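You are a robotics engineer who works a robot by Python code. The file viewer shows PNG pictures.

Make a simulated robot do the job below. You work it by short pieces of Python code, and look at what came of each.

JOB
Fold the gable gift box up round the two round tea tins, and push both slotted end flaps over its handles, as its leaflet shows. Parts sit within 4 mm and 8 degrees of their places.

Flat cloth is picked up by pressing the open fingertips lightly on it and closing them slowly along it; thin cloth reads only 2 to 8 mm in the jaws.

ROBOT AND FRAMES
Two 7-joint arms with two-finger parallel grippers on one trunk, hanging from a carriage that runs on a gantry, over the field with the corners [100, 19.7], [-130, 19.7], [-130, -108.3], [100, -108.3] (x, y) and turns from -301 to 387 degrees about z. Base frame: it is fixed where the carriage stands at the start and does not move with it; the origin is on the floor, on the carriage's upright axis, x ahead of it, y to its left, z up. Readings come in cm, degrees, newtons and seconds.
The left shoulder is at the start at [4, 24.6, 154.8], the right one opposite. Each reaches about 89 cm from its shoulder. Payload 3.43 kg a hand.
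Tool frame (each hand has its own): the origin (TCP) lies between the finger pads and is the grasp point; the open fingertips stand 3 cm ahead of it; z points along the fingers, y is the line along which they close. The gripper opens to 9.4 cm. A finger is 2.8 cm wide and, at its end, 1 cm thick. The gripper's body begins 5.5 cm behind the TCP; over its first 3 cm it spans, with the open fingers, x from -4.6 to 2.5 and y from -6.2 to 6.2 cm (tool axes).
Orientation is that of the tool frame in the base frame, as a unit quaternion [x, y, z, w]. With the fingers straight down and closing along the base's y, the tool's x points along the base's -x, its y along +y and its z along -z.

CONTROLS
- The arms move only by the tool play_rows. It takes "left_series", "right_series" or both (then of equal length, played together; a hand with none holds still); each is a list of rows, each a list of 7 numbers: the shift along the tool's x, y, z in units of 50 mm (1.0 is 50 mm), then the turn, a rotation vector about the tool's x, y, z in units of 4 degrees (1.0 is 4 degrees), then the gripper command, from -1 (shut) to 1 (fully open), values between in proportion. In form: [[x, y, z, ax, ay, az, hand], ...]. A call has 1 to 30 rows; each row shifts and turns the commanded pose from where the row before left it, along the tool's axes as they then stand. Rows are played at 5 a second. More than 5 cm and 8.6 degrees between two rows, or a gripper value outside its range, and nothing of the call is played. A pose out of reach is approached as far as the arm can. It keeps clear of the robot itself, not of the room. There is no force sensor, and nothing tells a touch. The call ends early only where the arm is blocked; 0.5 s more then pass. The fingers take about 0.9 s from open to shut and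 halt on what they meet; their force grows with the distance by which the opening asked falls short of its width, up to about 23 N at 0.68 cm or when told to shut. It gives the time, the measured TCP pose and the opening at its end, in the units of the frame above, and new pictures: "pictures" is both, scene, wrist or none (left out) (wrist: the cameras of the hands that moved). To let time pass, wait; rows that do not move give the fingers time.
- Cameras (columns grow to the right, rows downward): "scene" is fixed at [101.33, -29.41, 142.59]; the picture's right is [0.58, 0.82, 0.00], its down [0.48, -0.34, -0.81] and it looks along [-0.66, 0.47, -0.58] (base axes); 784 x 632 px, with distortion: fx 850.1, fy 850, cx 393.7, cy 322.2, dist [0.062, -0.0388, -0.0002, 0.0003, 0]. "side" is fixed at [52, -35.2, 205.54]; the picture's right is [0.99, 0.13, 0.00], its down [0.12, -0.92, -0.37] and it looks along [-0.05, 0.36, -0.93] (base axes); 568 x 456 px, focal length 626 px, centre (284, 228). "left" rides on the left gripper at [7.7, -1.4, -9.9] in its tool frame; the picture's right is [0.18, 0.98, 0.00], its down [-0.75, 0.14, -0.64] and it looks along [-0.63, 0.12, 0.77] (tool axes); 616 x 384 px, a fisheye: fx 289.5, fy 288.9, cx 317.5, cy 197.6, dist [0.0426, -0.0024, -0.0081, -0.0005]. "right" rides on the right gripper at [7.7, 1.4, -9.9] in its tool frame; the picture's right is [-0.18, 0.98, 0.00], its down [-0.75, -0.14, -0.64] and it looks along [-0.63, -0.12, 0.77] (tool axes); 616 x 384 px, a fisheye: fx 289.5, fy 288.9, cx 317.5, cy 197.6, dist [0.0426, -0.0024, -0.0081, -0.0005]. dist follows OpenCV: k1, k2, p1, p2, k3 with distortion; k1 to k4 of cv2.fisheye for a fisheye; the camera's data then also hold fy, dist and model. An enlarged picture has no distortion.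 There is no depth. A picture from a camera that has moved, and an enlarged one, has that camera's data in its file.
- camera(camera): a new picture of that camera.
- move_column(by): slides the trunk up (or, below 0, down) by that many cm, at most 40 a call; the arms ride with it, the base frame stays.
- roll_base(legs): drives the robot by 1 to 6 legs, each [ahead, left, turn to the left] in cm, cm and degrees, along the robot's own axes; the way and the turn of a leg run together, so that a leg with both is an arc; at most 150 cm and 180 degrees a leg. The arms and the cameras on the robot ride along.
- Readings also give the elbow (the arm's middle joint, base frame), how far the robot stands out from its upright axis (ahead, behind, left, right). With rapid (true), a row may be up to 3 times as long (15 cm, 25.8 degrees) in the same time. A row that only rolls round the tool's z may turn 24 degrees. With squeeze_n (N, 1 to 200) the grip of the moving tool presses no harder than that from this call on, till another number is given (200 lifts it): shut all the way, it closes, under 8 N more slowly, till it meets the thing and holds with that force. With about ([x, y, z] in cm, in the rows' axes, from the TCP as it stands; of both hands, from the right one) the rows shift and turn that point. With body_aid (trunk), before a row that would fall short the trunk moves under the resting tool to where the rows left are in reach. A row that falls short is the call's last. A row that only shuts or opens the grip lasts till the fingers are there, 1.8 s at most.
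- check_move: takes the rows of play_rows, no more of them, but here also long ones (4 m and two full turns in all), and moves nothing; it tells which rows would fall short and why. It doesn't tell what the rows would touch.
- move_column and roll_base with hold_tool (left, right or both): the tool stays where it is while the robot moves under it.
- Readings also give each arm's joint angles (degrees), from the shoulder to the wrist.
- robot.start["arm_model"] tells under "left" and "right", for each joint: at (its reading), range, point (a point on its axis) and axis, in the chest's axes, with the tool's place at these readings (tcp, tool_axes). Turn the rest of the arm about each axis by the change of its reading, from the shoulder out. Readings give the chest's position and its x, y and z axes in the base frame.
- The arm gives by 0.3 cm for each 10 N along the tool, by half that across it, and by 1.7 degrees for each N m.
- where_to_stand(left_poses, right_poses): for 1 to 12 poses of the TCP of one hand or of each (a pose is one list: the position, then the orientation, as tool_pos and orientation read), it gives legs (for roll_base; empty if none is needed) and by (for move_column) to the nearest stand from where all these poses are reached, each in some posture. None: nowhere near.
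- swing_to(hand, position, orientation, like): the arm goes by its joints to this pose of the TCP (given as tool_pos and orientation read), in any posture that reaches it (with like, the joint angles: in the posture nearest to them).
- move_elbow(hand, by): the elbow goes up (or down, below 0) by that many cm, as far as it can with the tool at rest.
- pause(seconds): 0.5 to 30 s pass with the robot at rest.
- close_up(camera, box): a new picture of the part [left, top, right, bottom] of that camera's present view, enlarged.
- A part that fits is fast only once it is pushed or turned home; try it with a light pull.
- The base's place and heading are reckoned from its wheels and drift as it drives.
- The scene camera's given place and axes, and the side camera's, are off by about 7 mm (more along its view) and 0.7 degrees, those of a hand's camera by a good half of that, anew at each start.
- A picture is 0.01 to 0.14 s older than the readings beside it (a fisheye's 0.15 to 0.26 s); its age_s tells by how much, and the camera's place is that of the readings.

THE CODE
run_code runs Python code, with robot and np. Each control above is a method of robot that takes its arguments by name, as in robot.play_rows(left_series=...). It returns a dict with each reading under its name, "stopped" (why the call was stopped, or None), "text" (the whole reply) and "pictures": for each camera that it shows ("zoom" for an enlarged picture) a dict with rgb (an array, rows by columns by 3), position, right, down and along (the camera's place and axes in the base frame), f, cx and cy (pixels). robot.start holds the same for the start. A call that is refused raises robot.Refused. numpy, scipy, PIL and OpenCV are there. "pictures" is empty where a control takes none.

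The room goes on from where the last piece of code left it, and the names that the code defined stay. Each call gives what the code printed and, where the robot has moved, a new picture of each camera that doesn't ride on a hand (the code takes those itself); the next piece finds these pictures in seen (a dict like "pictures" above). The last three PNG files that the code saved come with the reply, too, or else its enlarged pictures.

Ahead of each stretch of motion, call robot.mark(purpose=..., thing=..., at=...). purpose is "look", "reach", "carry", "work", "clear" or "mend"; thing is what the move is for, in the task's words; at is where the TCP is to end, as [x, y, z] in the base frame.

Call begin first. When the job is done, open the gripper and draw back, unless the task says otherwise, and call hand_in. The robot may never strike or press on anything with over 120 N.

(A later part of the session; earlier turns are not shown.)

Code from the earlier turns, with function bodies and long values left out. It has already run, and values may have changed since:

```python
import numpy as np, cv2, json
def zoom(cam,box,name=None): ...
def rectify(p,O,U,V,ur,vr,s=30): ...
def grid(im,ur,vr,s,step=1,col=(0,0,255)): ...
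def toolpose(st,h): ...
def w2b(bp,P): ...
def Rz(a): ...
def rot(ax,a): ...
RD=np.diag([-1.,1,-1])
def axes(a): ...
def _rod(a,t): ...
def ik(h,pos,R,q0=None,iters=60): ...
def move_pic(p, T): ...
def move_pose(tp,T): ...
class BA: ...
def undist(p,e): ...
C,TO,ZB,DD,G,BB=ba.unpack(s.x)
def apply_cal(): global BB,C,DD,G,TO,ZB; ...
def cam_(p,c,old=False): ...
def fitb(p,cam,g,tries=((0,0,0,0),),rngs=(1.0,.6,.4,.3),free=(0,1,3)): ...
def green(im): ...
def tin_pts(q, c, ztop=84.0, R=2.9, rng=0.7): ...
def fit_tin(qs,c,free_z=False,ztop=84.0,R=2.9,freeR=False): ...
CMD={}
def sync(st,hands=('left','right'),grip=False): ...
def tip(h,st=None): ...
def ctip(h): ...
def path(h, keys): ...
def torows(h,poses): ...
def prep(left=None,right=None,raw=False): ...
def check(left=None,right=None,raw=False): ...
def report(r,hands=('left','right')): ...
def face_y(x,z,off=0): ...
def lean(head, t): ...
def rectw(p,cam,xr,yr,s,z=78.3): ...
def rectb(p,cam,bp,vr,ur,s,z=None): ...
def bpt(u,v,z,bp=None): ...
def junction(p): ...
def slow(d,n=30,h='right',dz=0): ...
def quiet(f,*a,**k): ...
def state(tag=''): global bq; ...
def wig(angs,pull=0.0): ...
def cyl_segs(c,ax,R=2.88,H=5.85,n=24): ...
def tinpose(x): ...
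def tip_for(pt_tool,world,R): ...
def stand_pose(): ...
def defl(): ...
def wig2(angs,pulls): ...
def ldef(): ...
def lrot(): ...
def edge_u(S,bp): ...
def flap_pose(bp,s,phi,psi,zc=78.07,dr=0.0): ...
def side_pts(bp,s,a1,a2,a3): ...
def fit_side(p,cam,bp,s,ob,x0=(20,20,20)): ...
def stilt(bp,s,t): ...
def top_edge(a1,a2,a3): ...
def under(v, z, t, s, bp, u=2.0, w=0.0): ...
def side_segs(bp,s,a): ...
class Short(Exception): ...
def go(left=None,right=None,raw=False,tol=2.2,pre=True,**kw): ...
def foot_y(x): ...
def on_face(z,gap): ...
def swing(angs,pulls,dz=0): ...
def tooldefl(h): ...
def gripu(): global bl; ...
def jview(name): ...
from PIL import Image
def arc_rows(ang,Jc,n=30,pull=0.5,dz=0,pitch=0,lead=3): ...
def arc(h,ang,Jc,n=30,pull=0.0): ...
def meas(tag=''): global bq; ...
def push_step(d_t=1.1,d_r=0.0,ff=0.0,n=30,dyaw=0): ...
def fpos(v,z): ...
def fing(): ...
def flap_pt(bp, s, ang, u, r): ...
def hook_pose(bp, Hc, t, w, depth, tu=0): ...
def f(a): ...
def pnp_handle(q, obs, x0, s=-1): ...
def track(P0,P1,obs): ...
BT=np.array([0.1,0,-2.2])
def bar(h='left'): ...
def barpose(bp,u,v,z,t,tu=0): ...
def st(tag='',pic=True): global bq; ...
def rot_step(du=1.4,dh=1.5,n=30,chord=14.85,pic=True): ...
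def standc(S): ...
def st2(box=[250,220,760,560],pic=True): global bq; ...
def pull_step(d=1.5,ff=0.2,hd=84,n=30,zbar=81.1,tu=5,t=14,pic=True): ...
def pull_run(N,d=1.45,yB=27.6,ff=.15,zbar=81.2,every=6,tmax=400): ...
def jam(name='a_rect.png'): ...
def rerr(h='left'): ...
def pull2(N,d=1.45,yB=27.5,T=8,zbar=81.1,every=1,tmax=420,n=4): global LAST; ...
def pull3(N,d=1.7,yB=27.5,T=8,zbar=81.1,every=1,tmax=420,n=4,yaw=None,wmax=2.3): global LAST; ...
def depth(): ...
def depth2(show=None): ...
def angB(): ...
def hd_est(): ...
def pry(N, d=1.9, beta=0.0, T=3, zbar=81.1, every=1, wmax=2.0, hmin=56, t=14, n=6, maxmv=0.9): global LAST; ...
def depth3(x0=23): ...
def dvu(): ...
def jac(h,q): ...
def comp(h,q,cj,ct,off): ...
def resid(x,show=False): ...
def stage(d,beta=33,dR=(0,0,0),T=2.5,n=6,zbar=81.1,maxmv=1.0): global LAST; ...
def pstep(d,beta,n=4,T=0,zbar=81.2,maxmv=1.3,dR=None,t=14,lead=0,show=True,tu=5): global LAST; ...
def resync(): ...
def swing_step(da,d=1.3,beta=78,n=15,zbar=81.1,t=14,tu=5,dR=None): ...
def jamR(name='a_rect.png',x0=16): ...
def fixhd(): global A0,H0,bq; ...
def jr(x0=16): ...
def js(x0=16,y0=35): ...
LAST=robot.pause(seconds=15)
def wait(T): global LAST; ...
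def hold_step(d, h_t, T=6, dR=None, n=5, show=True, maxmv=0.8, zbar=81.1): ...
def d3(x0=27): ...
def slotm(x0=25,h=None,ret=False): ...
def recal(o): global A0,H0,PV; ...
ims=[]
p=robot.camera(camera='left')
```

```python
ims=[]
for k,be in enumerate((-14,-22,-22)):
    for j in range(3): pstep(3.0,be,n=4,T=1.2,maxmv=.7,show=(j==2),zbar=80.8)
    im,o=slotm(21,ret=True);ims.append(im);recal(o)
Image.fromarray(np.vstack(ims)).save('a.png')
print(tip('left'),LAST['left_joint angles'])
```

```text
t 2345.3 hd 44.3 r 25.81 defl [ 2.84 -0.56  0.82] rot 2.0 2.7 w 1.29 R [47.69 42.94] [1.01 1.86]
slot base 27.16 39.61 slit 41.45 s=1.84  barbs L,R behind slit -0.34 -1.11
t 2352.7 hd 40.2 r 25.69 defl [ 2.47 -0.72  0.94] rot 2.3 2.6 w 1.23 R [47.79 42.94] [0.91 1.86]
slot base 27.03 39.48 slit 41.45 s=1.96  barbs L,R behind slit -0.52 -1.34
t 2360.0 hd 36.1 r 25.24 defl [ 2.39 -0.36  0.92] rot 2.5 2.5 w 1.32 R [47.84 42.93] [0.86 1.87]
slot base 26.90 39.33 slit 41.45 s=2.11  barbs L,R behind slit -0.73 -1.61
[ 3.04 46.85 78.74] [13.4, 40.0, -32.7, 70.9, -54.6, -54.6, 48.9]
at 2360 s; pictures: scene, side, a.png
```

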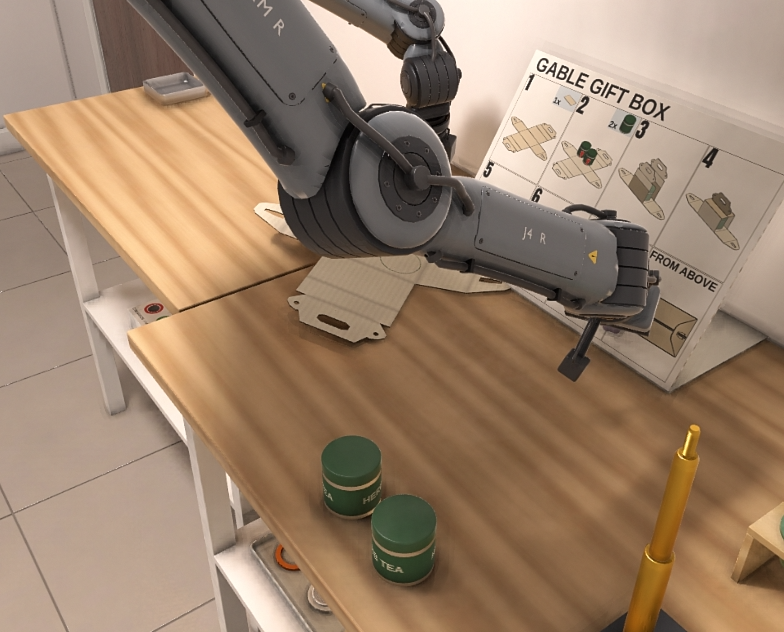

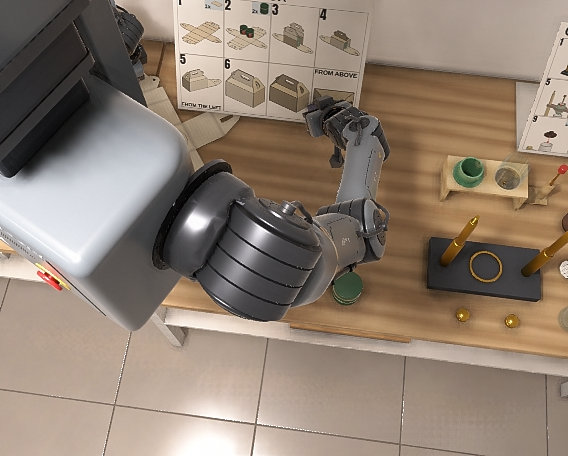

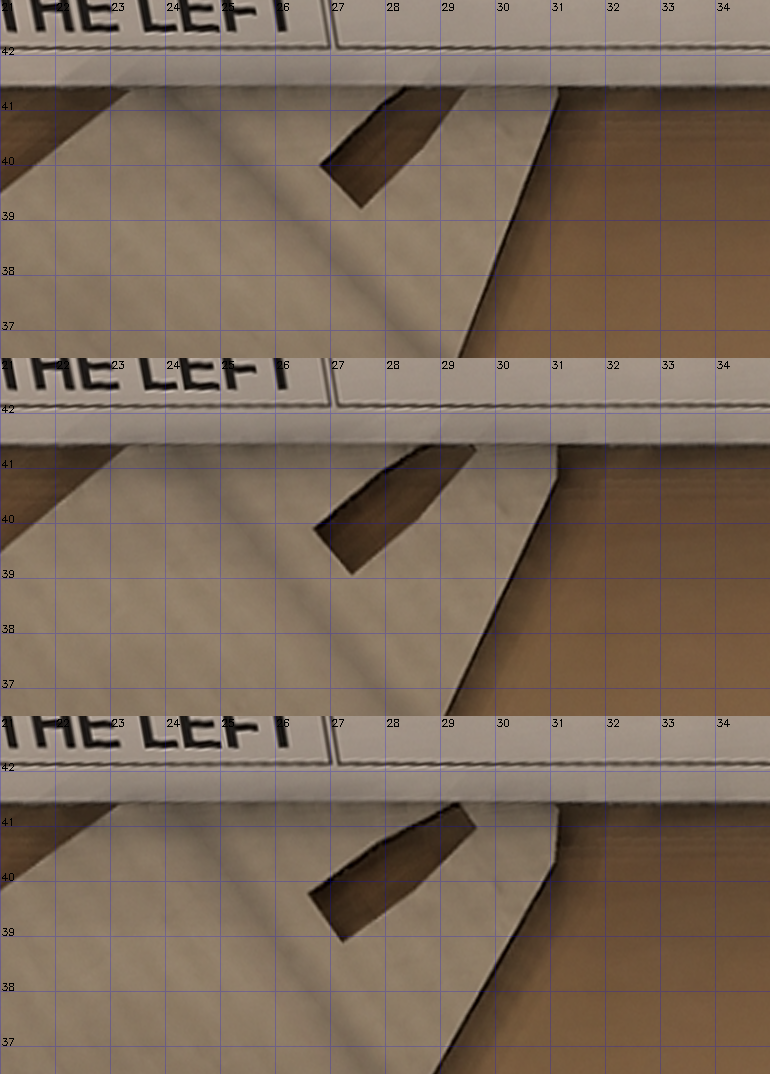

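```python
ims=[]
robot.mark(purpose='mend',thing='gift box blank',at=[5,51,81])
for k,be in enumerate((-12,-8)):
    for j in range(4): pstep(2.7,be,n=4,T=0.6,maxmv=1.0,show=(j==3),zbar=80.7)
    im,o=slotm(21,ret=True);ims.append(im);recal(o)
Image.fromarray(np.vstack(ims)).save('a.png')
print(tip('left'),LAST['left_joint angles'])
p=robot.camera(camera='left'); Image.fromarray(p['pictures']['left']['rgb']).save('b.png')
```

```text
t 2367.3 hd 30.0 r 25.27 defl [ 2.43 -0.08  0.93] rot 2.6 2.6 w 1.34 R [47.84 42.87] [0.86 1.93]
no slot
t 2374.5 hd 20.4 r 25.64 defl [1.62 0.82 0.56] rot 1.9 2.7 w 1.55 R [47.88 42.91] [0.82 1.89]
no slot
[ 4.99 53.67 78.72] [23.5, 38.5, -40.8, 59.8, -47.0, -47.0, 28.7]
at 2375 s; pictures: scene, side, a.png, b.png
```

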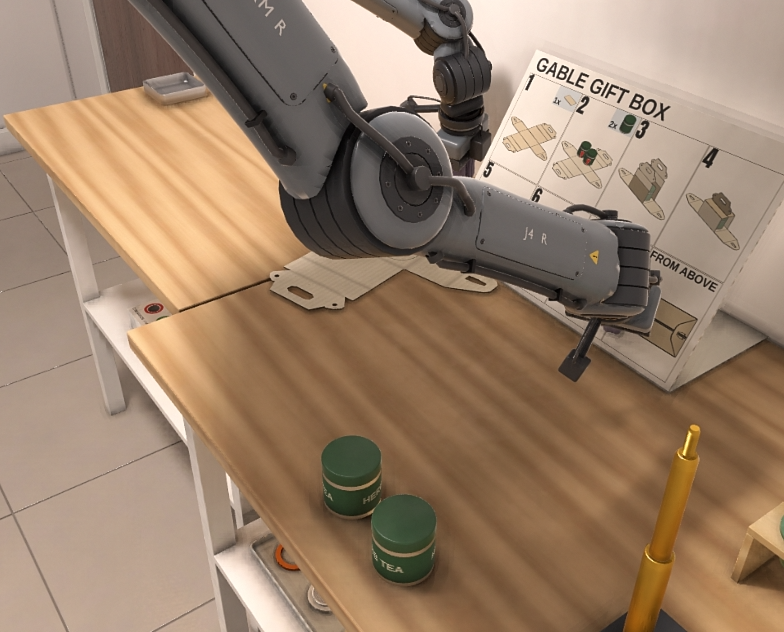

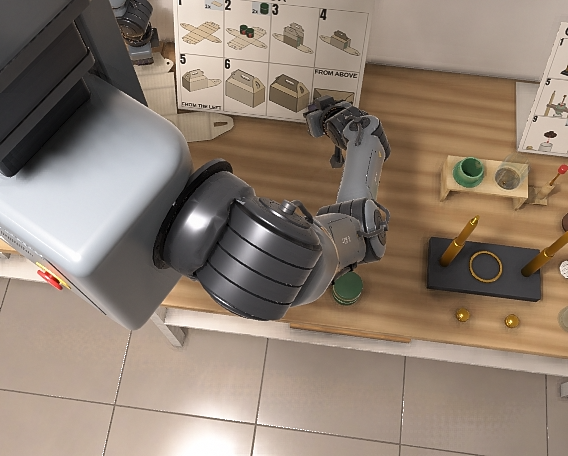

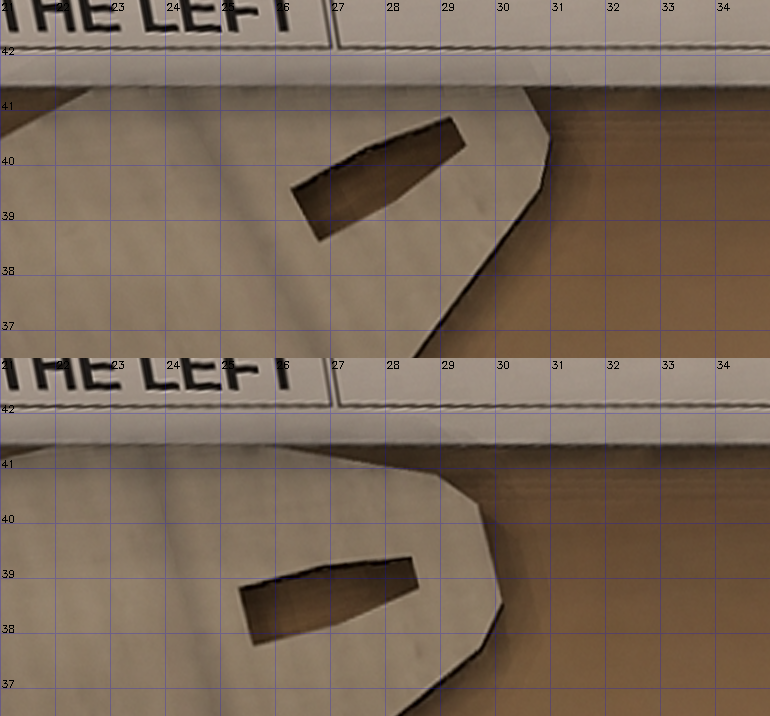

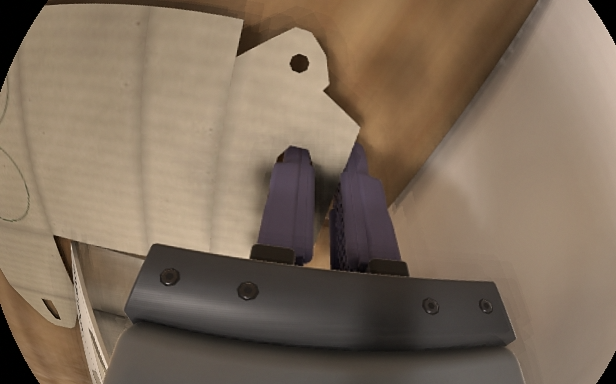

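```python
Z2=zoom('scene',[390,215,520,320],'a.png')
Z3=zoom('side',[110,10,250,160],'b.png')
Z4=zoom('left',[0,180,200,384],'c.png')
print(tip('left'),ctip('left'),toolpose(LAST,'left')[1].round(2),LAST['left_elbow'])
```

```text
[ 4.99 53.67 78.72] [ 3.67 54.91 79.28] [[-0.93 -0.34 -0.16]
 [-0.36  0.91  0.18]
 [ 0.08  0.23 -0.97]] [-8.79, 28.35, 120.33]
at 2376 s; pictures: a.png, b.png, c.png
```

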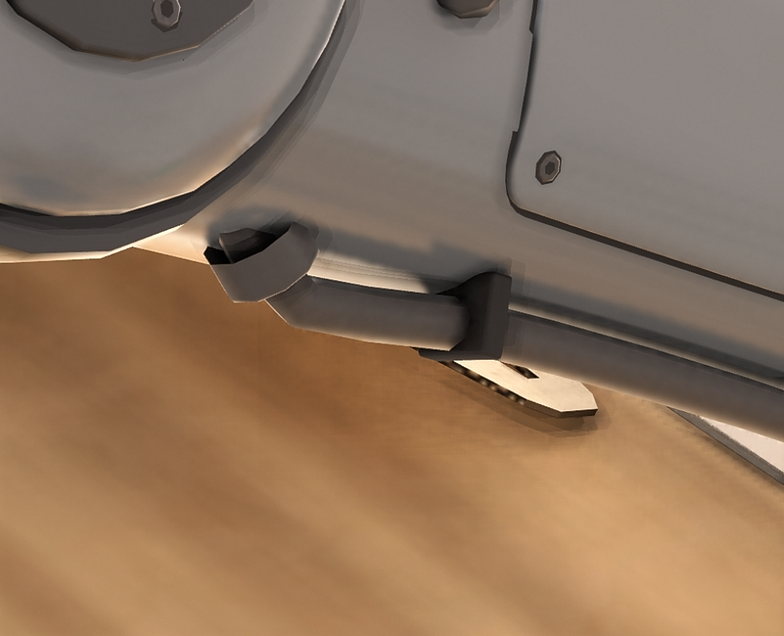

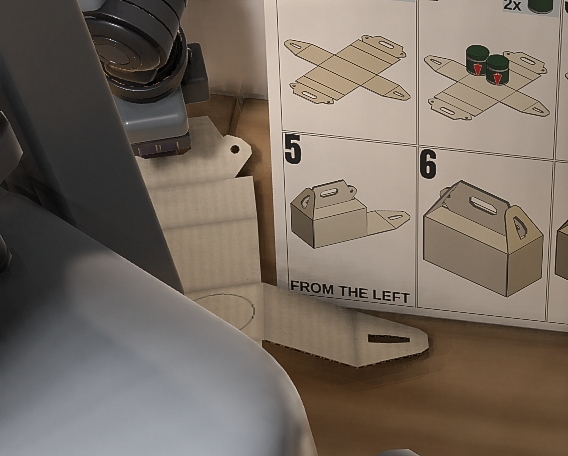

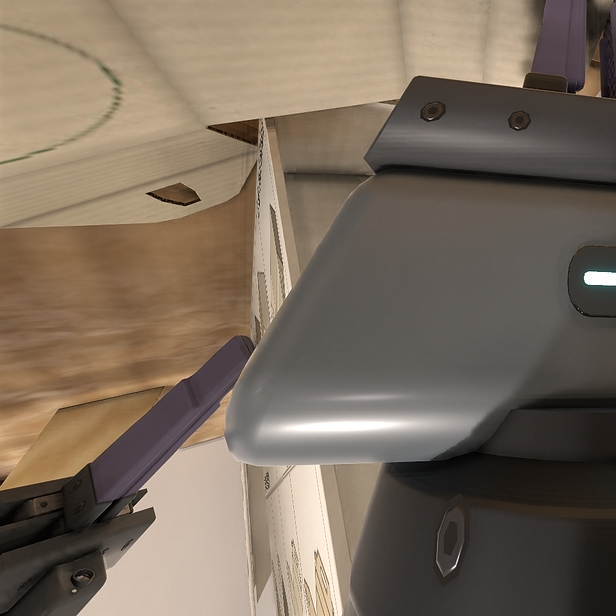

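```python
PV=np.array([23.0,41.6,0]);H0=14.5;A0=angB()
ims=[]
robot.mark(purpose='mend',thing='gift box blank',at=[7,55.5,82])
for k,be in enumerate((10,5)):
    for j in range(2): pstep(1.8,be,n=4,T=0.8,maxmv=.7,show=True,zbar=82.0,t=26)
    im=slotm(17);ims.append(im)
Image.fromarray(np.vstack(ims)).save('a.png')
print(tip('left'),bar())
Z3=zoom('side',[110,10,250,160],'b.png')
```

```text
t 2379.0 hd 11.4 r 22.47 defl [ 0.02  0.38 -0.08] rot 0.7 2.4 w 1.48 R [47.79 42.87] [0.91 1.93]
t 2381.1 hd 10.3 r 23.05 defl [-0.01  0.29  0.03] rot 0.5 2.4 w 1.47 R [47.8  42.87] [0.9  1.93]
no slot
t 2382.9 hd 9.1 r 23.35 defl [0.14 0.4  0.05] rot 0.5 2.4 w 1.47 R [47.82 42.87] [0.88 1.93]
t 2385.0 hd 7.8 r 23.84 defl [0.1  0.38 0.01] rot 0.6 2.4 w 1.47 R [47.83 42.87] [0.87 1.93]
slot base 21.50 41.16 slit 41.45 s=0.28  barbs L,R behind slit 0.47 -0.60
[ 4.45 57.71 79.98] [ 4.72 56.9  82.01]
at 2385 s; pictures: scene, side, a.png, b.png
```

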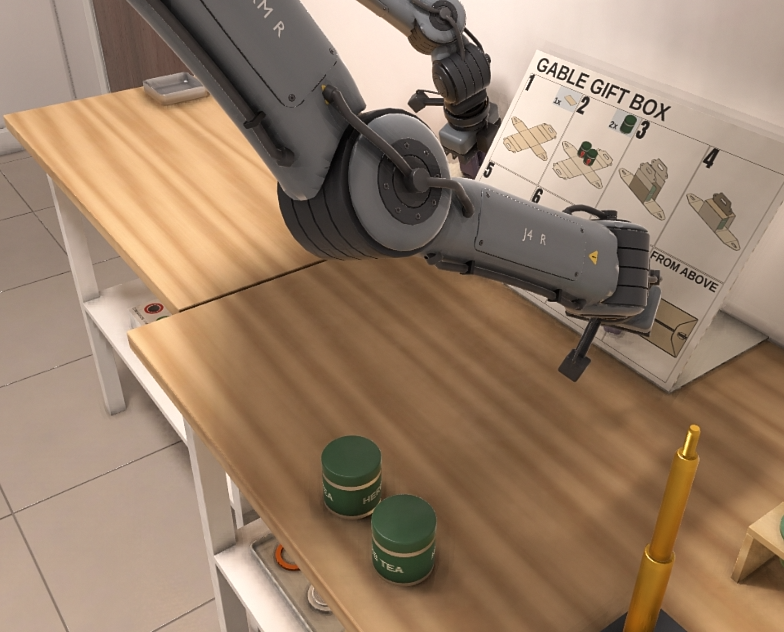

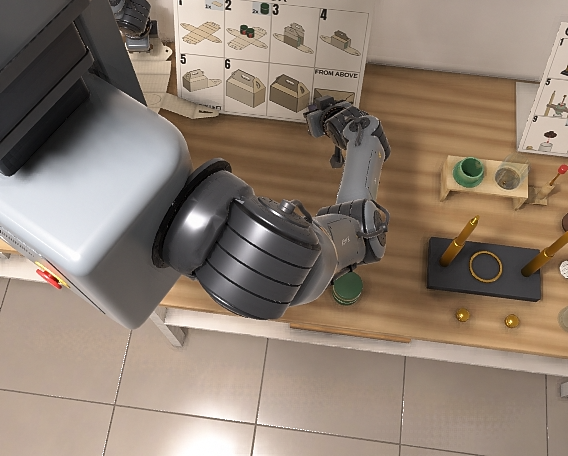

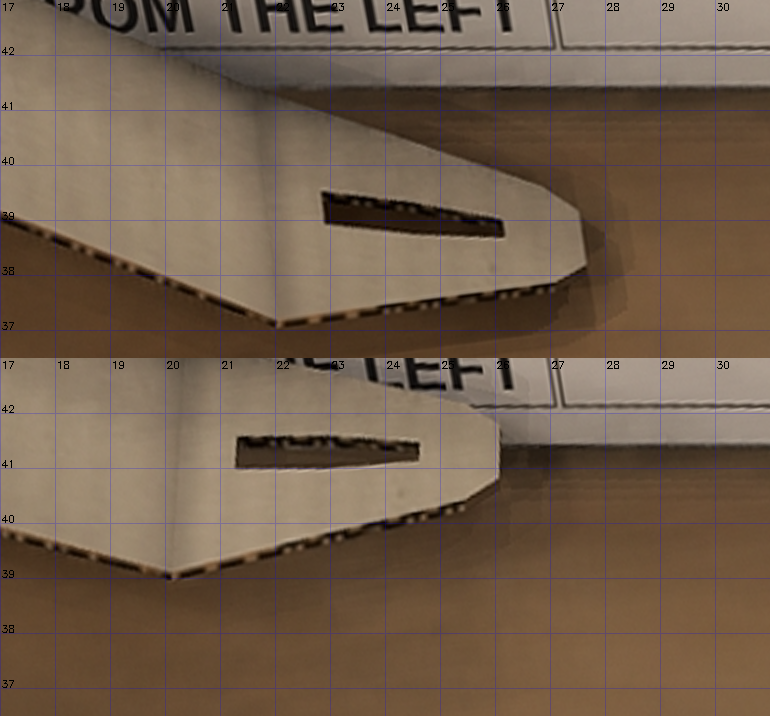

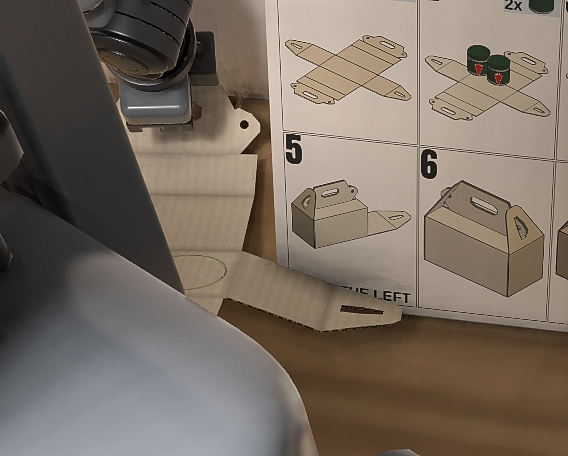

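```python
print(json.dumps(robot.start['arm_model'])[:2500])
print(BT,RD,DD,ZB)
print(LAST['text'])
```

```text
{"left": {"at": [9.3, 6.95, 21.1, 93.35, 11.99, -104.84, -33.56], "range": [[-66.0, 170.0], [-23.0, 147.0], [-147.0, 147.0], [2.0, 144.0], [-84.0, 84.0], [-115.0, 115.0], [-172.0, 172.0]], "point": [[4.0, 17.32, 0.0], [4.0, 24.62, 0.0], [5.63, 25.85, -9.95], [12.29, 29.83, -32.58], [38.51, 40.18, -28.51], [44.8, 44.35, -26.51], [44.8, 44.35, -32.01]], "axis": [[0.0, -1.0, 0.0], [0.9869, 0.0, 0.1616], [-0.1604, -0.121, 0.9796], [0.3736, -0.9261, -0.0532], [-0.2135, -0.1416, 0.9666], [0.5529, -0.8332, 0.0], [0.0, 0.0, 1.0]], "slides": [false, false, false, false, false, false, false], "tcp": [44.81, 44.35, -45.51], "tool_axes": [[-1.0, -0.0001, 0.0], [-0.0001, 1.0, 0.0], [0.0, 0.0, -1.0]]}, "right": {"at": [8.01, -3.32, -19.58, 92.59, -2.16, -101.26, 21.97], "range": [[-66.0, 170.0], [-23.0, 147.0], [-147.0, 147.0], [2.0, 144.0], [-84.0, 84.0], [-115.0, 115.0], [-172.0, 172.0]], "point": [[4.0, -17.32, 0.0], [4.0, -24.62, 0.0], [5.41, -24.03, -10.05], [11.62, -21.61, -33.02], [38.31, -11.99, -30.57], [45.42, -9.13, -29.04], [45.42, -9.13, -34.54]], "axis": [[0.0, -1.0, 0.0], [-0.9902, 0.0, -0.1394], [0.1392, 0.058, -0.9886], [0.3395, -0.9406, -0.0074], [0.1811, 0.073, -0.9808], [0.3741, -0.9274, 0.0], [0.0, 0.0, -1.0]], "slides": [false, false, false, false, false, false, false], "tcp": [45.42, -9.13, -48.04], "tool_axes": [[-1.0, 0.0, 0.0], [0.0, 1.0, 0.0], [0.0, 0.0, -1.0]]}}
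[ 0.1  0.  -2.2] [[-1.  0.  0.]
 [ 0.  1.  0.]
 [ 0.  0. -1.]] [ 6.72  3.87 14.82 20.33  3.7  13.75 18.65  1.7  19.69  1.   17.33 18.93  2.16 15.11  0.54] 78.14592518114821
time: 2385.0
left_tool_pos: [4.95, 56.64, 82.74]
left_orientation: [-0.103, 0.974, 0.19, -0.065]
left_gripper_width: 1.47
left_joint angles: [25.1, 42.1, -49.8, 63.2, -33.2, -45.9, 19.0]
left_elbow: [-10.18, 28.78, 121.61]
right_tool_pos: [48.92, 41.08, 84.11]
right_orientation: [0.8, -0.466, -0.331, -0.18]
right_gripper_width: 0.0
right_joint angles: [29.0, 8.3, -43.3, 45.9, -32.5, -10.6, 12.7]
right_elbow: [57.26, 0.48, 116.39]
trunk travel left (down, up): [-68.2, 9.9]
robot x, y, heading: [22.91, -7.41, 63.0]
stands out: [58.0, 9.4, 53.5, 35.7]
chest position: [22.66, -7.46, 144.91]
chest axes: [[0.4548, 0.8906, -0.0043], [-0.8906, 0.4548, -0.0011], [0.001, 0.0043, 1.0]]
at 2385 s; pictures: none, as the robot has not moved
```

```python
q0=cam_(robot.start['pictures']['side'],'side');q1=cam_(seen['side'],'side')
A_=grid(rectify(q0,[0,0,78.0],[1,0,0],[0,1,0],(0,80),(-15,50),10),(0,80),(-15,50),10,5)
B_=grid(rectify(q1,[0,0,78.0],[1,0,0],[0,1,0],(0,80),(-15,50),10),(0,80),(-15,50),10,5)
Image.fromarray(np.vstack([A_,B_])).save('a.png')
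q2=cam_(seen['scene'],'scene')
Image.fromarray(grid(rectify(q2,[0,0,78.0],[1,0,0],[0,1,0],(0,70),(-15,25),12),(0,70),(-15,25),12,5)).save('b.png')
```

```text
at 2385 s; pictures: a.png, b.png
```

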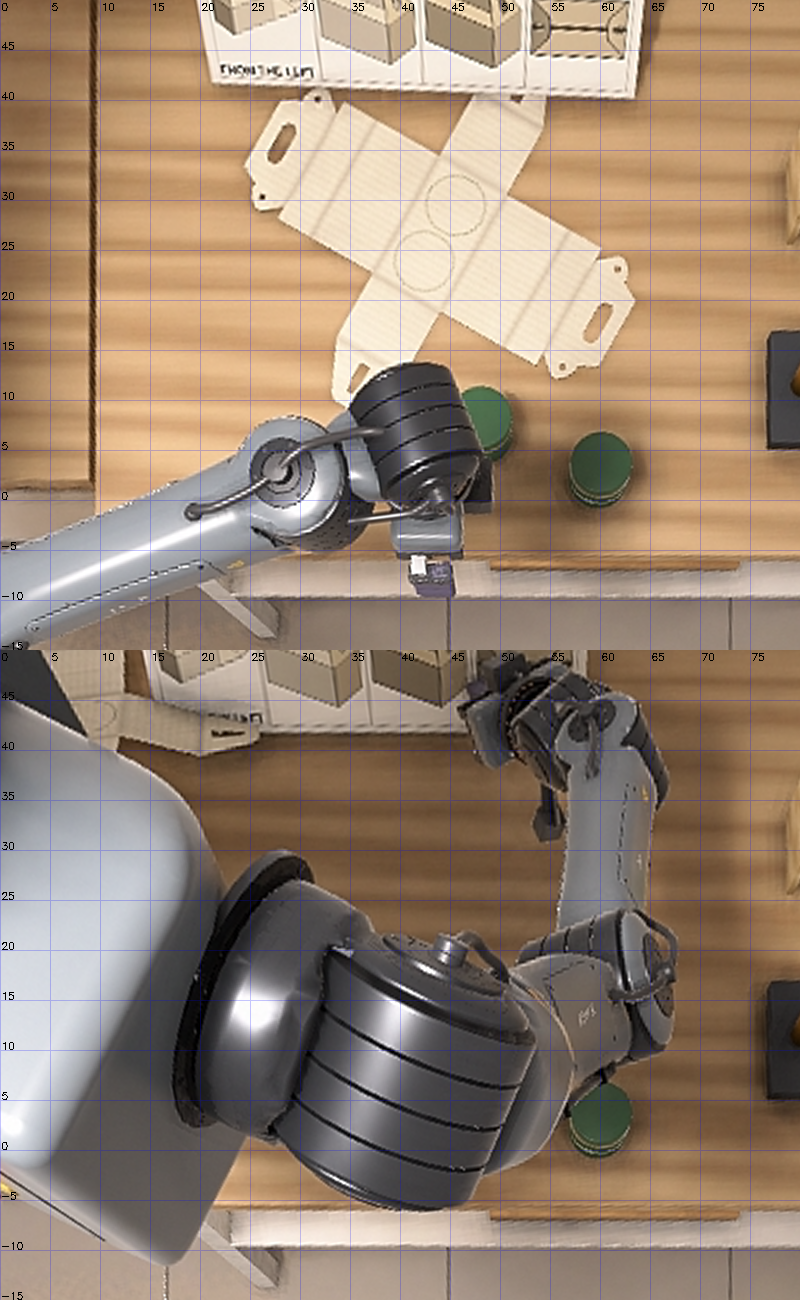

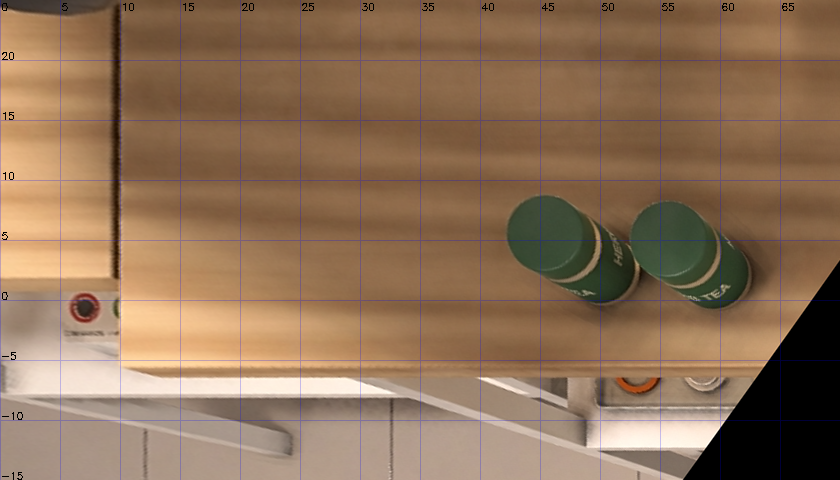

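```python
BW=np.array([32,3,ZB,45.])
def P_(u,v,z,R,bp=None): 
    return bpt(u,v,78+z,BW if bp is None else bp)-3*R[:,2],R
def keyposes():
    b=BW;L=[];R_=[]
    t,Rr=barpose(b,0,-19.6,2.5,15);L.append((t-3*Rr[:,2],Rr))
    t,Rr=barpose(b,0,-11.8,12.7,30);L.append((t-3*Rr[:,2],Rr))
    L+= [P_(1.3,-14,9,stilt(b,-1,-25)),P_(1.3,2,15,stilt(b,-1,-35)),P_(1.3,0,7.6,stilt(b,-1,0))]
    for a in (45,90,135): L.append(P_(0,0,7.6,Rz(-a)@stilt(b,-1,0)))
    Rt=lean(45,7)
    R_=[(np.array([50.5,2.5,90]),Rt),(np.array([50.5,2.5,81.8]),Rt),P_(-3.17,0,1,Rt),(np.array([59.75,2,81.8]),Rt),P_(3.17,0,1,Rt),P_(3.17,0,10,Rt)]
    R_+=[P_(-3,16,-2,lean(125,62)),P_(-4,3,10,lean(120,62)),P_(-17,0,-3,lean(45,65)),P_(-5,0,10.5,lean(45,72))]
    b2=np.r_[b[:3],90];R_+=[P_(-16,0,-3,lean(90,65),b2),P_(-5,0,10.5,lean(90,72),b2)]
    return L,R_
def evalstand(x,y,hd,cz,verbose=False):
    Rb=Rz(hd);O_=np.array([x,y,cz]);out=[]
    for h,K in zip(('left','right'),keyposes()):
        q=np.array(LAST[h+'_joint angles'],float);ms=[]
        for p,R in K:
            q,err,m=ik(h,Rb.T@(p-O_),Rb.T@R,q,iters=40)
            ms.append(m if err<.5 else -err*5)
            if verbose: print(h,q.round(0),round(err,2),round(m,1))
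        out.append(ms)
    return out
res=[]
for hd in (45,58,70):
    for ah in (36,43,50):
        for lat in (-8,0,8):
            for cz in (135,142):
                U_,V_=axes(hd);p=BW[:2]-ah*U_[:2]+lat*V_[:2]
                o=evalstand(p[0],p[1],hd,cz);res.append((min(min(o[0]),min(o[1])),hd,ah,lat,cz,p.round(1),np.round(o[0]),np.round(o[1])))
res.sort(key=lambda r:-r[0])
for r in res[:12]: print(r)
```

```text
(np.float64(-1.567704757254674), 58, 43, 0, 135, array([  9.2, -33.5]), array([21., -2.,  4., -1., 12., 12., 12., 12.]), array([16., 27., 24., 31., 21., 13., 58., 33.,  5., 12., 50., 33.]))
(np.float64(-2.2765386632526656), 70, 36, -8, 135, array([ 12.2, -28.1]), array([21., -2.,  3., -1., 12., 12., 12., 12.]), array([12., 26., 24., 26., 24., 10., 47., 22.,  1., 10., 37., 27.]))
(np.float64(-2.8909686039918725), 45, 36, 8, 142, array([ 12.2, -28.1]), array([31.,  2., -2., -1., 20., 21., 21., 21.]), array([22., 28., 24., 30., 20., 17., 60., 46., -3., 13., 52., 47.]))
(np.float64(-4.853264743111424), 45, 43, 8, 135, array([  7.3, -33.1]), array([19., -5.,  4.,  1., 10., 10., 11., 11.]), array([16., 22., 18., 24., 14., 10., 64., 42., 11., 14., 52., 38.]))
(np.float64(-5.764741215336954), 58, 36, 8, 135, array([ 19.7, -31.8]), array([22., -2., -1., -6.,  9.,  9., 10., 10.]), array([14., 25., 22., 26., 19., 12., 49., 29., -4.,  1., 46., 35.]))
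(np.float64(-6.035295181775339), 58, 36, 0, 135, array([ 12.9, -27.5]), array([19., -6.,  3.,  0.,  9., 10., 10., 10.]), array([13., 26., 24., 27., 25., 11., 51., 26.,  4., 12., 45., 29.]))
(np.float64(-6.30992569485637), 58, 50, -8, 142, array([ -1.3, -35.2]), array([22., 16., 14.,  7.,  7.,  8.,  8.,  8.]), array([32., 32., 30., -6., 21., 21., 46., 55., 11., 20., 57., 51.]))
(np.float64(-7.061178680978728), 45, 43, 0, 135, array([  1.6, -27.4]), array([16., -7.,  4.,  0., 11., 12., 12., 12.]), array([18., 27., 24., 30., 21., 14., 49., 39., 22., 25., 51., 34.]))
(np.float64(-7.311495258872341), 58, 36, -8, 135, array([  6.1, -23.3]), array([16., -7.,  4., -0., 11., 12., 12., 12.]), array([13., 26., 25., 29., 25., 11., 52., 25., 16., 23., 44., 26.]))
(np.float64(-7.800903276349537), 58, 43, -8, 135, array([  2.4, -29.2]), array([20., -2.,  0., -8.,  9., 11., 10.,  9.]), array([16., 29., 25., 34., 25., 13., 57., 33., 17., 21., 50., 31.]))
(np.float64(-7.961216453923086), 45, 36, 8, 135, array([ 12.2, -28.1]), array([18., -8.,  1., -1.,  9.,  9., 10., 10.]), array([16., 23., 23., 25., 18., 13., 58., 33., 10., 15., 49., 33.]))
(np.float64(-8.008301362778496), 58, 50, 0, 135, array([  5.5, -39.4]), array([28.,  4.,  4., -8., 12., 12., 11., 11.]), array([21., 28., 20., 30., 19., 13., 68., 43.,  6., 11., 54., 40.]))
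at 2385 s; pictures: none, as the robot has not moved
```

```python
res=[]
for hd in (35,45,58,70):
    for ah in (32,38,44):
        for lat in (-8,0,8):
            for cz in (145,149,153):
                U_,V_=axes(hd);p=BW[:2]-ah*U_[:2]+lat*V_[:2]
                o=evalstand(p[0],p[1],hd,cz);res.append((round(min(min(o[0]),min(o[1])),1),hd,ah,lat,cz,p.round(1),np.round(o[0]),np.round(o[1])))
res.sort(key=lambda r:-r[0])
for r in res[:14]: print(r)
r=res[0];evalstand(r[5][0],r[5][1],r[1],r[4],True);
```

```text
(np.float64(7.5), 45, 32, -8, 149, array([  3.7, -14. ]), array([36.,  7., 17., 27., 19., 20., 20., 20.]), array([36., 43., 46., 41., 41., 36., 31., 55., 11., 29., 50., 56.]))
(np.float64(5.7), 35, 32, 0, 149, array([  5.8, -15.4]), array([37.,  6., 11., 31., 27., 27., 27., 27.]), array([32., 34., 37., 28., 31., 30., 25., 59., 12., 29., 51., 58.]))
(np.float64(3.4), 58, 44, -8, 145, array([  1.9, -30.1]), array([27., 15., 11.,  5., 11., 12., 13., 13.]), array([32., 37., 35., 30., 30., 26., 47., 53.,  3., 19., 53., 53.]))
(np.float64(1.5), 35, 38, -8, 145, array([ -3.7, -12.2]), array([28.,  2.,  4., 23., 14., 15., 15., 15.]), array([30., 35., 41., 21., 30., 26.,  8., 58., 33., 41., 59., 53.]))
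(np.float64(1.3), 45, 32, 0, 149, array([  9.4, -19.6]), array([40.,  8.,  2.,  3., 26., 27., 27., 27.]), array([33., 38., 36., 38., 31., 31., 43., 55.,  1., 17., 47., 57.]))
(np.float64(1.2), 45, 38, 0, 149, array([  5.1, -23.9]), array([40., 11.,  9.,  6., 23., 24., 24., 24.]), array([32., 30., 31., 16., 22., 26., 27., 61.,  1., 18., 47., 56.]))
(np.float64(-0.1), 45, 38, -8, 145, array([ -0.5, -18.2]), array([31.,  4., -0.,  2., 14., 15., 15., 15.]), array([30., 38., 41., 35., 35., 27., 40., 52., 22., 32., 56., 50.]))
(np.float64(-1.4), 35, 32, -8, 145, array([ 1.2, -8.8]), array([27., -1.,  5., 27., 17., 17., 17., 17.]), array([28., 39., 47., 38., 40., 29., 38., 51., 32., 36., 58., 49.]))
(np.float64(-1.4), 58, 32, -8, 149, array([  8.3, -19.9]), array([35., 11.,  8.,  8., 18., 19., 20., 20.]), array([37., 47., 44., 43., 41., 35., 47., 51., -1., 15., 44., 48.]))
(np.float64(-1.9), 58, 38, -8, 149, array([  5.1, -25. ]), array([30., 16., 14., 11., 15., 16., 17., 17.]), array([36., 42., 39., 37., 36., 33., 39., 56., -2., 16., 45., 54.]))
(np.float64(-4.1), 45, 38, -8, 149, array([ -0.5, -18.2]), array([32., 11., 19., 24., 15., 16., 17., 17.]), array([36., 37., 41., 17., 30., 31., -4., 62., 13., 29., 48., 60.]))
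(np.float64(-4.9), 58, 44, -8, 149, array([  1.9, -30.1]), array([22., 18., 18., 14.,  9., 11., 11., 11.]), array([36., 34., 34., -5., 24., 28., 23., 63., -2., 15., 45., 55.]))
(np.float64(-5.0), 45, 32, -8, 145, array([  3.7, -14. ]), array([29.,  1., -4., -5., 17., 18., 18., 17.]), array([29., 41., 45., 42., 40., 28., 51., 46., 19., 33., 51., 47.]))
(np.float64(-5.4), 35, 32, -8, 149, array([ 1.2, -8.8]), array([34.,  5., 28., 41., 19., 20., 20., 20.]), array([35., 40., 47., 30., 40., 36., -5., 60., 23., 38., 46., 59.]))
left [  8.  13. -50.  73. -25. -79.  72.] 0.0 36.1
left [  13.    3.  -58.   77.  -15. -108.   70.] 0.0 7.5
left [ -7.  -4.   1.  87. -67. -67.  63.] 0.0 17.3
left [ 13.  11. -45.  87. -57. -41. 104.] 0.0 27.3
left [ 18.  -4. -52.  66. -49. -75.  99.] 0.0 18.8
left [ 17.  -3. -54.  67. -51. -75.  58.] 0.0 19.6
left [ 18.  -3. -54.  67. -53. -74.  15.] 0.0 19.7
left [ 19.  -3. -55.  66. -54. -73. -29.] 0.0 19.8
right [  6.  13. -12.  81. -45. -73.  56.] 0.0 35.7
right [ 16.  20. -35.  63. -37. -53.  65.] 0.0 43.0
right [  8.  23. -61.  85. -25. -62.  86.] 0.0 45.7
right [ 28.  20. -36.  43. -39. -43.  60.] 0.0 41.3
right [ 13.  18. -56.  76. -32. -60.  85.] 0.0 41.1
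right [  0.  13. -34.  94. -39. -79.  75.] 0.0 36.3
right [ 19.  33. -88.  33.  -5.  60.  17.] 0.0 31.2
right [ 10.  51. -74.  89.  -8.  21.  19.] 0.0 55.2
right [-26. -12. -22.  35.  36.  51.  17.] 0.0 11.0
right [-30.   6. -46.  79.  50.  19.  15.] 0.0 29.1
right [-14.  30. -56.  52.  17.  42.  22.] 0.0 50.2
right [-10.  43. -66.  87.  25.  21.  26.] 0.0 56.2
at 2385 s; pictures: none, as the robot has not moved
```

```python
def barkey(row,B,h,t,tu=0,w=0.0):
    R=rot(axes(h)[1],tu)@stilt(np.r_[0,0,0,h],-1,t);return (row,np.array(B,float)-R@BT,R,w)
kl=[barkey(8,[5.5,51,81.6],10,22),barkey(18,[8,40,80.9],18,15)]
kr=[(5,np.array([48.2,39,84.2]),None,0),(18,np.array([61.5,23.7,92]),lean(63,7),4)]
check(left=kl,right=kr)
robot.mark(purpose='mend',thing='gift box blank',at=[8,40,81])
r=go(left=kl,right=kr)
p=robot.camera(camera='left'); Image.fromarray(p['pictures']['left']['rgb']).save('b.png')
```

```text
left_series 18 max step 1.5 turn 1.6
right_series 18 max step 2.1 turn 7.5
every row is in reach
t 2389.9 stopped None chest [22.62, -7.04, 144.84]
left tip [ 8.27 40.55 78.76] err [ 0.37 -0.02 -0.01] rot err [ 0.06  0.45 -0.18] w 1.48 q [7.2, 46.6, -47.5, 89.7, -36.5, -53.9, 39.5]
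right tip [61.48 23.63 92.09] err [-0.03 -0.07  0.09] rot err [ 0.13 -0.18 -0.05] w 4.03 q [7.5, -5.6, 12.2, 91.9, -79.8, -95.8, 67.7]
at 2390 s; pictures: scene, side, b.png
```

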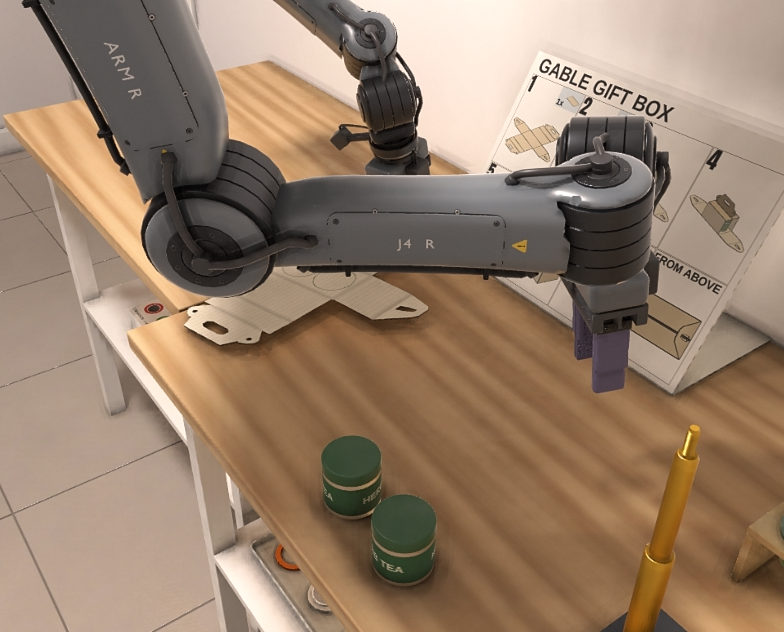

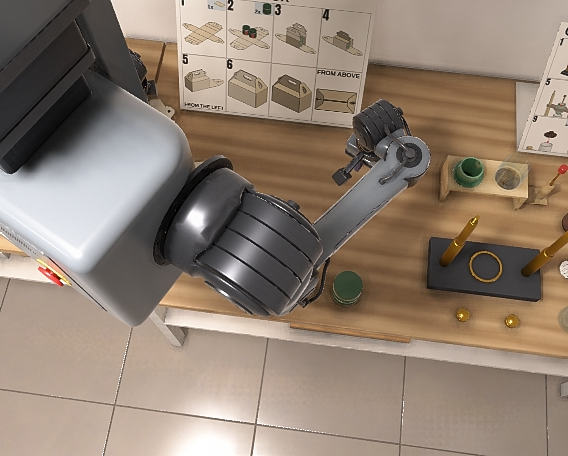

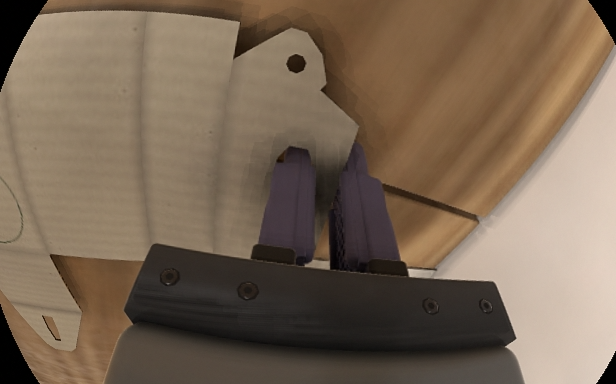

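```python
S=zoom('scene',[160,210,460,400],'a.png')
b=fitb(S,'scene',[12.5,20.8,ZB+.15,14],[(0,0,0,0),(1,0,0,3),(-1,0,0,-3),(0,1,0,0),(0,-1,0,0),(0,0,0,-4),(0,0,0,4),(1,1,0,0)],free=(0,1,3));print(b[0],len(b[1]),b[2])
q=cam_(S,'scene')
Image.fromarray(grid(rectify(q,[0,0,78.15],[1,0,0],[0,1,0],(-5,40),(-5,35),18),(-5,40),(-5,35),18,5)).save('b.png')
print(bar(),w2b(b[0],bar()))
```

```text
[11.48 21.51 78.3  16.18] 72 0.05182090749278867
[ 8.37 39.98 80.89] [[  2.16 -18.6 ]]
at 2390 s; pictures: a.png, b.png
```

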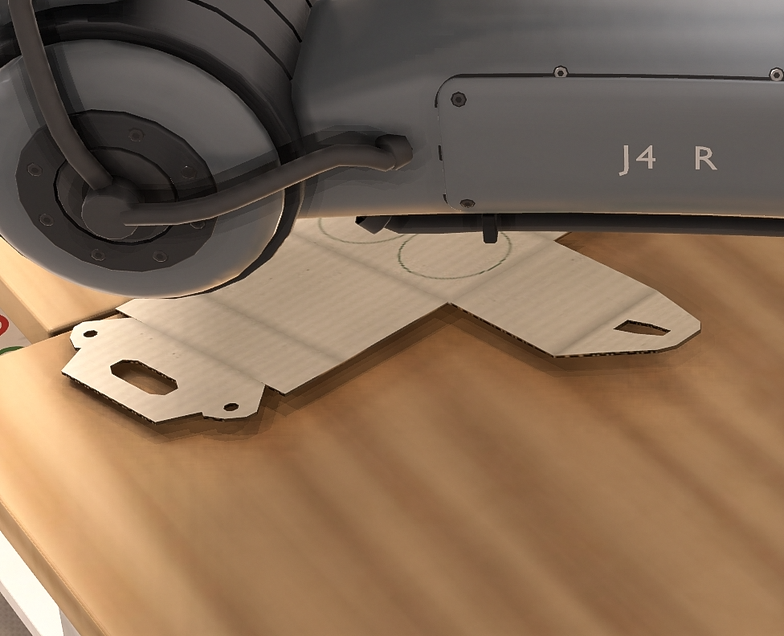

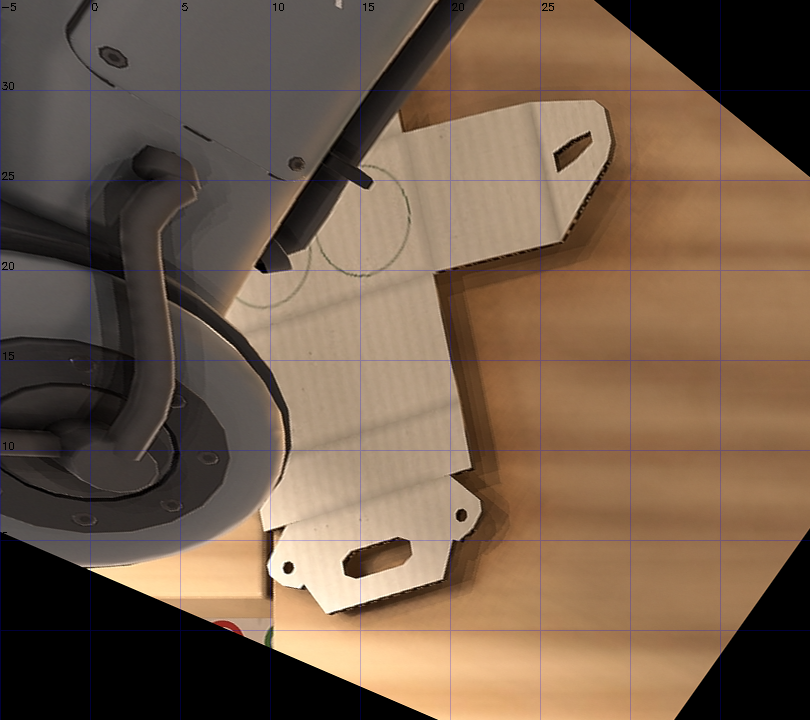

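```python
robot.mark(purpose='reach',thing='first tea tin',at=[50.5,2.5,96])
r=robot.roll_base(legs=[[-16.7,10.0,-18]],hold_tool='left');LAST=r;print(r['text'])
r=robot.move_column(by=4,hold_tool='both');LAST=r;print(r['text'])
sync(LAST);CMD['left']=(CMD['left'][0],CMD['left'][1],0.0)
print(bar(),tip('right'))
```

```text
time: 2394.4
left_tool_pos: [8.41, 39.99, 81.64]
left_orientation: [-0.154, 0.979, 0.132, -0.024]
left_gripper_width: 1.48
left_joint angles: [12.0, 37.7, -37.3, 76.7, -44.5, -57.8, 49.0]
left_elbow: [-17.51, 24.88, 118.11]
right_tool_pos: [50.75, 2.38, 94.96]
right_orientation: [-0.38, 0.923, 0.024, 0.058]
right_gripper_width: 4.03
right_joint angles: [7.5, -5.6, 12.2, 91.9, -79.8, -95.7, 67.7]
right_elbow: [28.57, -21.78, 111.68]
trunk travel left (down, up): [-68.2, 9.9]
robot x, y, heading: [4.9, -14.47, 45.2]
stands out: [48.4, 9.4, 52.0, 32.9]
chest position: [4.79, -14.46, 144.97]
chest axes: [[0.7064, 0.7078, 0.0001], [-0.7078, 0.7064, 0.0002], [0.0001, -0.0002, 1.0]]
time: 2395.7
left_tool_pos: [8.48, 39.95, 81.67]
left_orientation: [-0.154, 0.979, 0.132, -0.023]
left_gripper_width: 1.48
left_joint angles: [14.3, 35.2, -43.2, 68.1, -35.6, -52.9, 43.6]
left_elbow: [-15.29, 24.89, 121.64]
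right_tool_pos: [50.75, 2.35, 94.94]
right_orientation: [-0.38, 0.923, 0.024, 0.058]
right_gripper_width: 4.03
right_joint angles: [7.2, 8.6, -4.7, 87.2, -68.0, -80.8, 72.6]
right_elbow: [33.56, -27.38, 115.94]
trunk travel left (down, up): [-72.2, 5.9]
robot x, y, heading: [4.9, -14.47, 45.2]
stands out: [48.4, 9.4, 50.5, 35.2]
chest position: [4.91, -14.64, 148.85]
chest axes: [[0.7064, 0.7078, -0.0001], [-0.7078, 0.7064, 0.0], [0.0, 0.0, 1.0]]
[ 8.32 40.12 80.9 ] [51.02  2.62 91.96]
at 2396 s; pictures: scene, side
```

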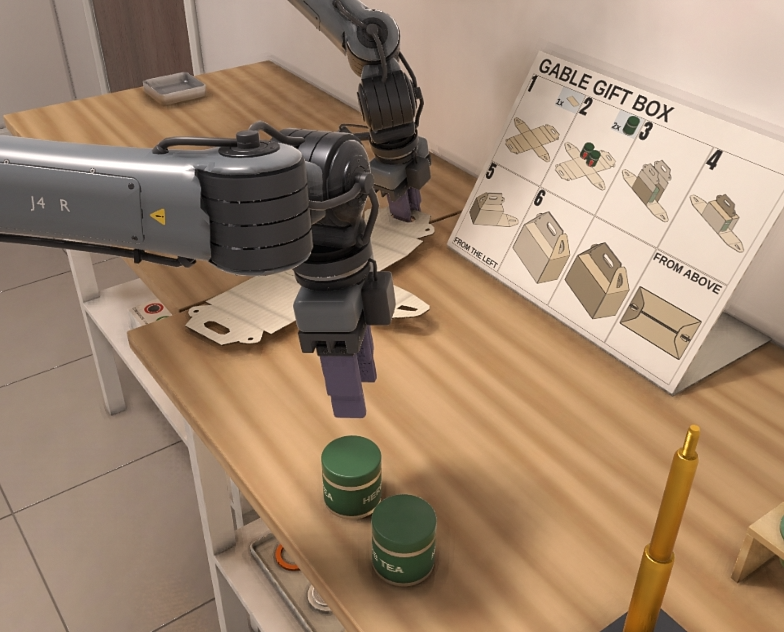

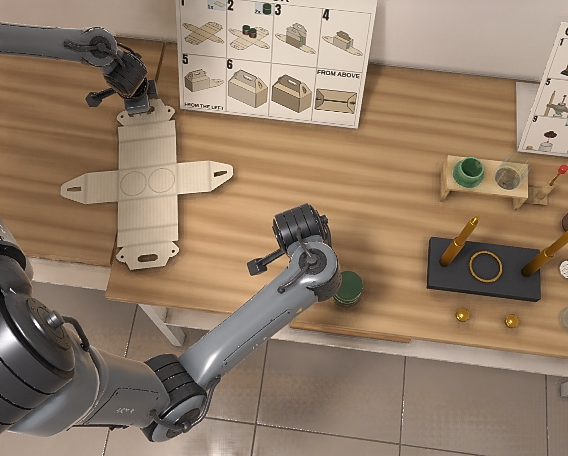

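```python
Zs=zoom('side',[45,85,255,275],'a.png')
for zz in (78.3,79.3,80):
    b=fitb(Zs,'side',[13,21,zz,14],[(0,0,0,0),(1,0,0,3),(-1,0,0,-3),(0,1,0,0),(0,-1,0,0),(0,0,0,-3)],free=(0,1,3));print(b[0],len(b[1]),b[2],w2b(b[0],bar()))
Rw=robot.camera(camera='right')['pictures']['right'];Image.fromarray(Rw['rgb']).save('b.png')
print(fit_tin([cam_(Rw,'right')],[50.5,2.5]),fit_tin([cam_(seen['scene'],'scene')],[50.5,2.5]))
print(fit_tin([cam_(Rw,'right')],[59.75,2.0]),fit_tin([cam_(seen['scene'],'scene')],[59.75,2.0]))
```

```text
[13.34 21.79 78.3  14.18] 129 0.04802426817632721 [[ -0.38 -19.  ]]
[13.33 21.44 79.3  13.22] 125 0.049404127455229485 [[ -0.61 -19.33]]
[13.48 20.53 80.   12.18] 77 0.030891233766379145 [[ -0.92 -20.23]]
(array([50.41,  2.22, 84.  ,  2.9 ]), [29], np.float64(0.014)) (array([50.55,  2.34, 84.  ,  2.9 ]), [29], np.float64(0.018))
(array([59.77,  1.94, 84.  ,  2.9 ]), [9], np.float64(0.006)) (array([59.83,  1.93, 84.  ,  2.9 ]), [24], np.float64(0.022))
at 2396 s; pictures: a.png, b.png
```

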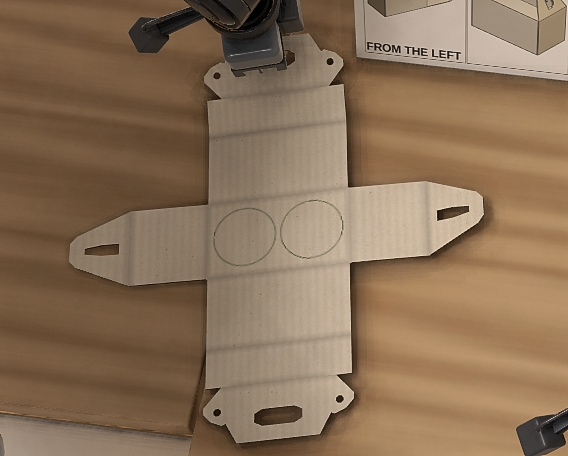

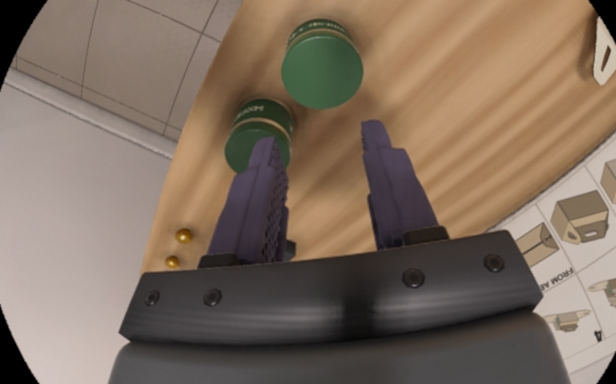

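```python
Rt=lean(45,7)
def tcpkey(row,tcp,R,w): return (row,np.array(tcp,float)+3*R[:,2],R,w)
kl=[barkey(10,[14.5,31.5,80.8],30,14),barkey(24,[18.86,16.3,80.5],49.7,12)]
kr=[tcpkey(12,[50.42,2.22,89],Rt,8.6),tcpkey(24,[50.42,2.22,81.8],Rt,8.6)]
check(left=kl,right=kr)
robot.mark(purpose='carry',thing='gift box blank',at=[18.9,16.3,81.3])
r=go(left=kl,right=kr,pictures='wrist')
Image.fromarray(np.vstack([r['pictures']['left']['rgb'],r['pictures']['right']['rgb']])).save('b.png')
```

```text
left_series 24 max step 1.5 turn 1.9
right_series 24 max step 0.8 turn 0.0
every row is in reach
t 2400.8 stopped None chest [4.91, -14.64, 148.85]
left tip [18.44 16.62 78.35] err [-0.14 -0.05  0.01] rot err [-0.04 -0.14  0.02] w 1.48 q [4.1, 13.0, -44.2, 75.6, -20.6, -77.6, 67.9]
right tip [50.9   2.46 78.82] err [ 0.2  -0.02  0.  ] rot err [-0.04 -0.35  0.25] w 8.63 q [12.8, 18.1, -31.6, 65.2, -33.5, -55.8, 60.0]
at 2401 s; pictures: scene, side, b.png
```

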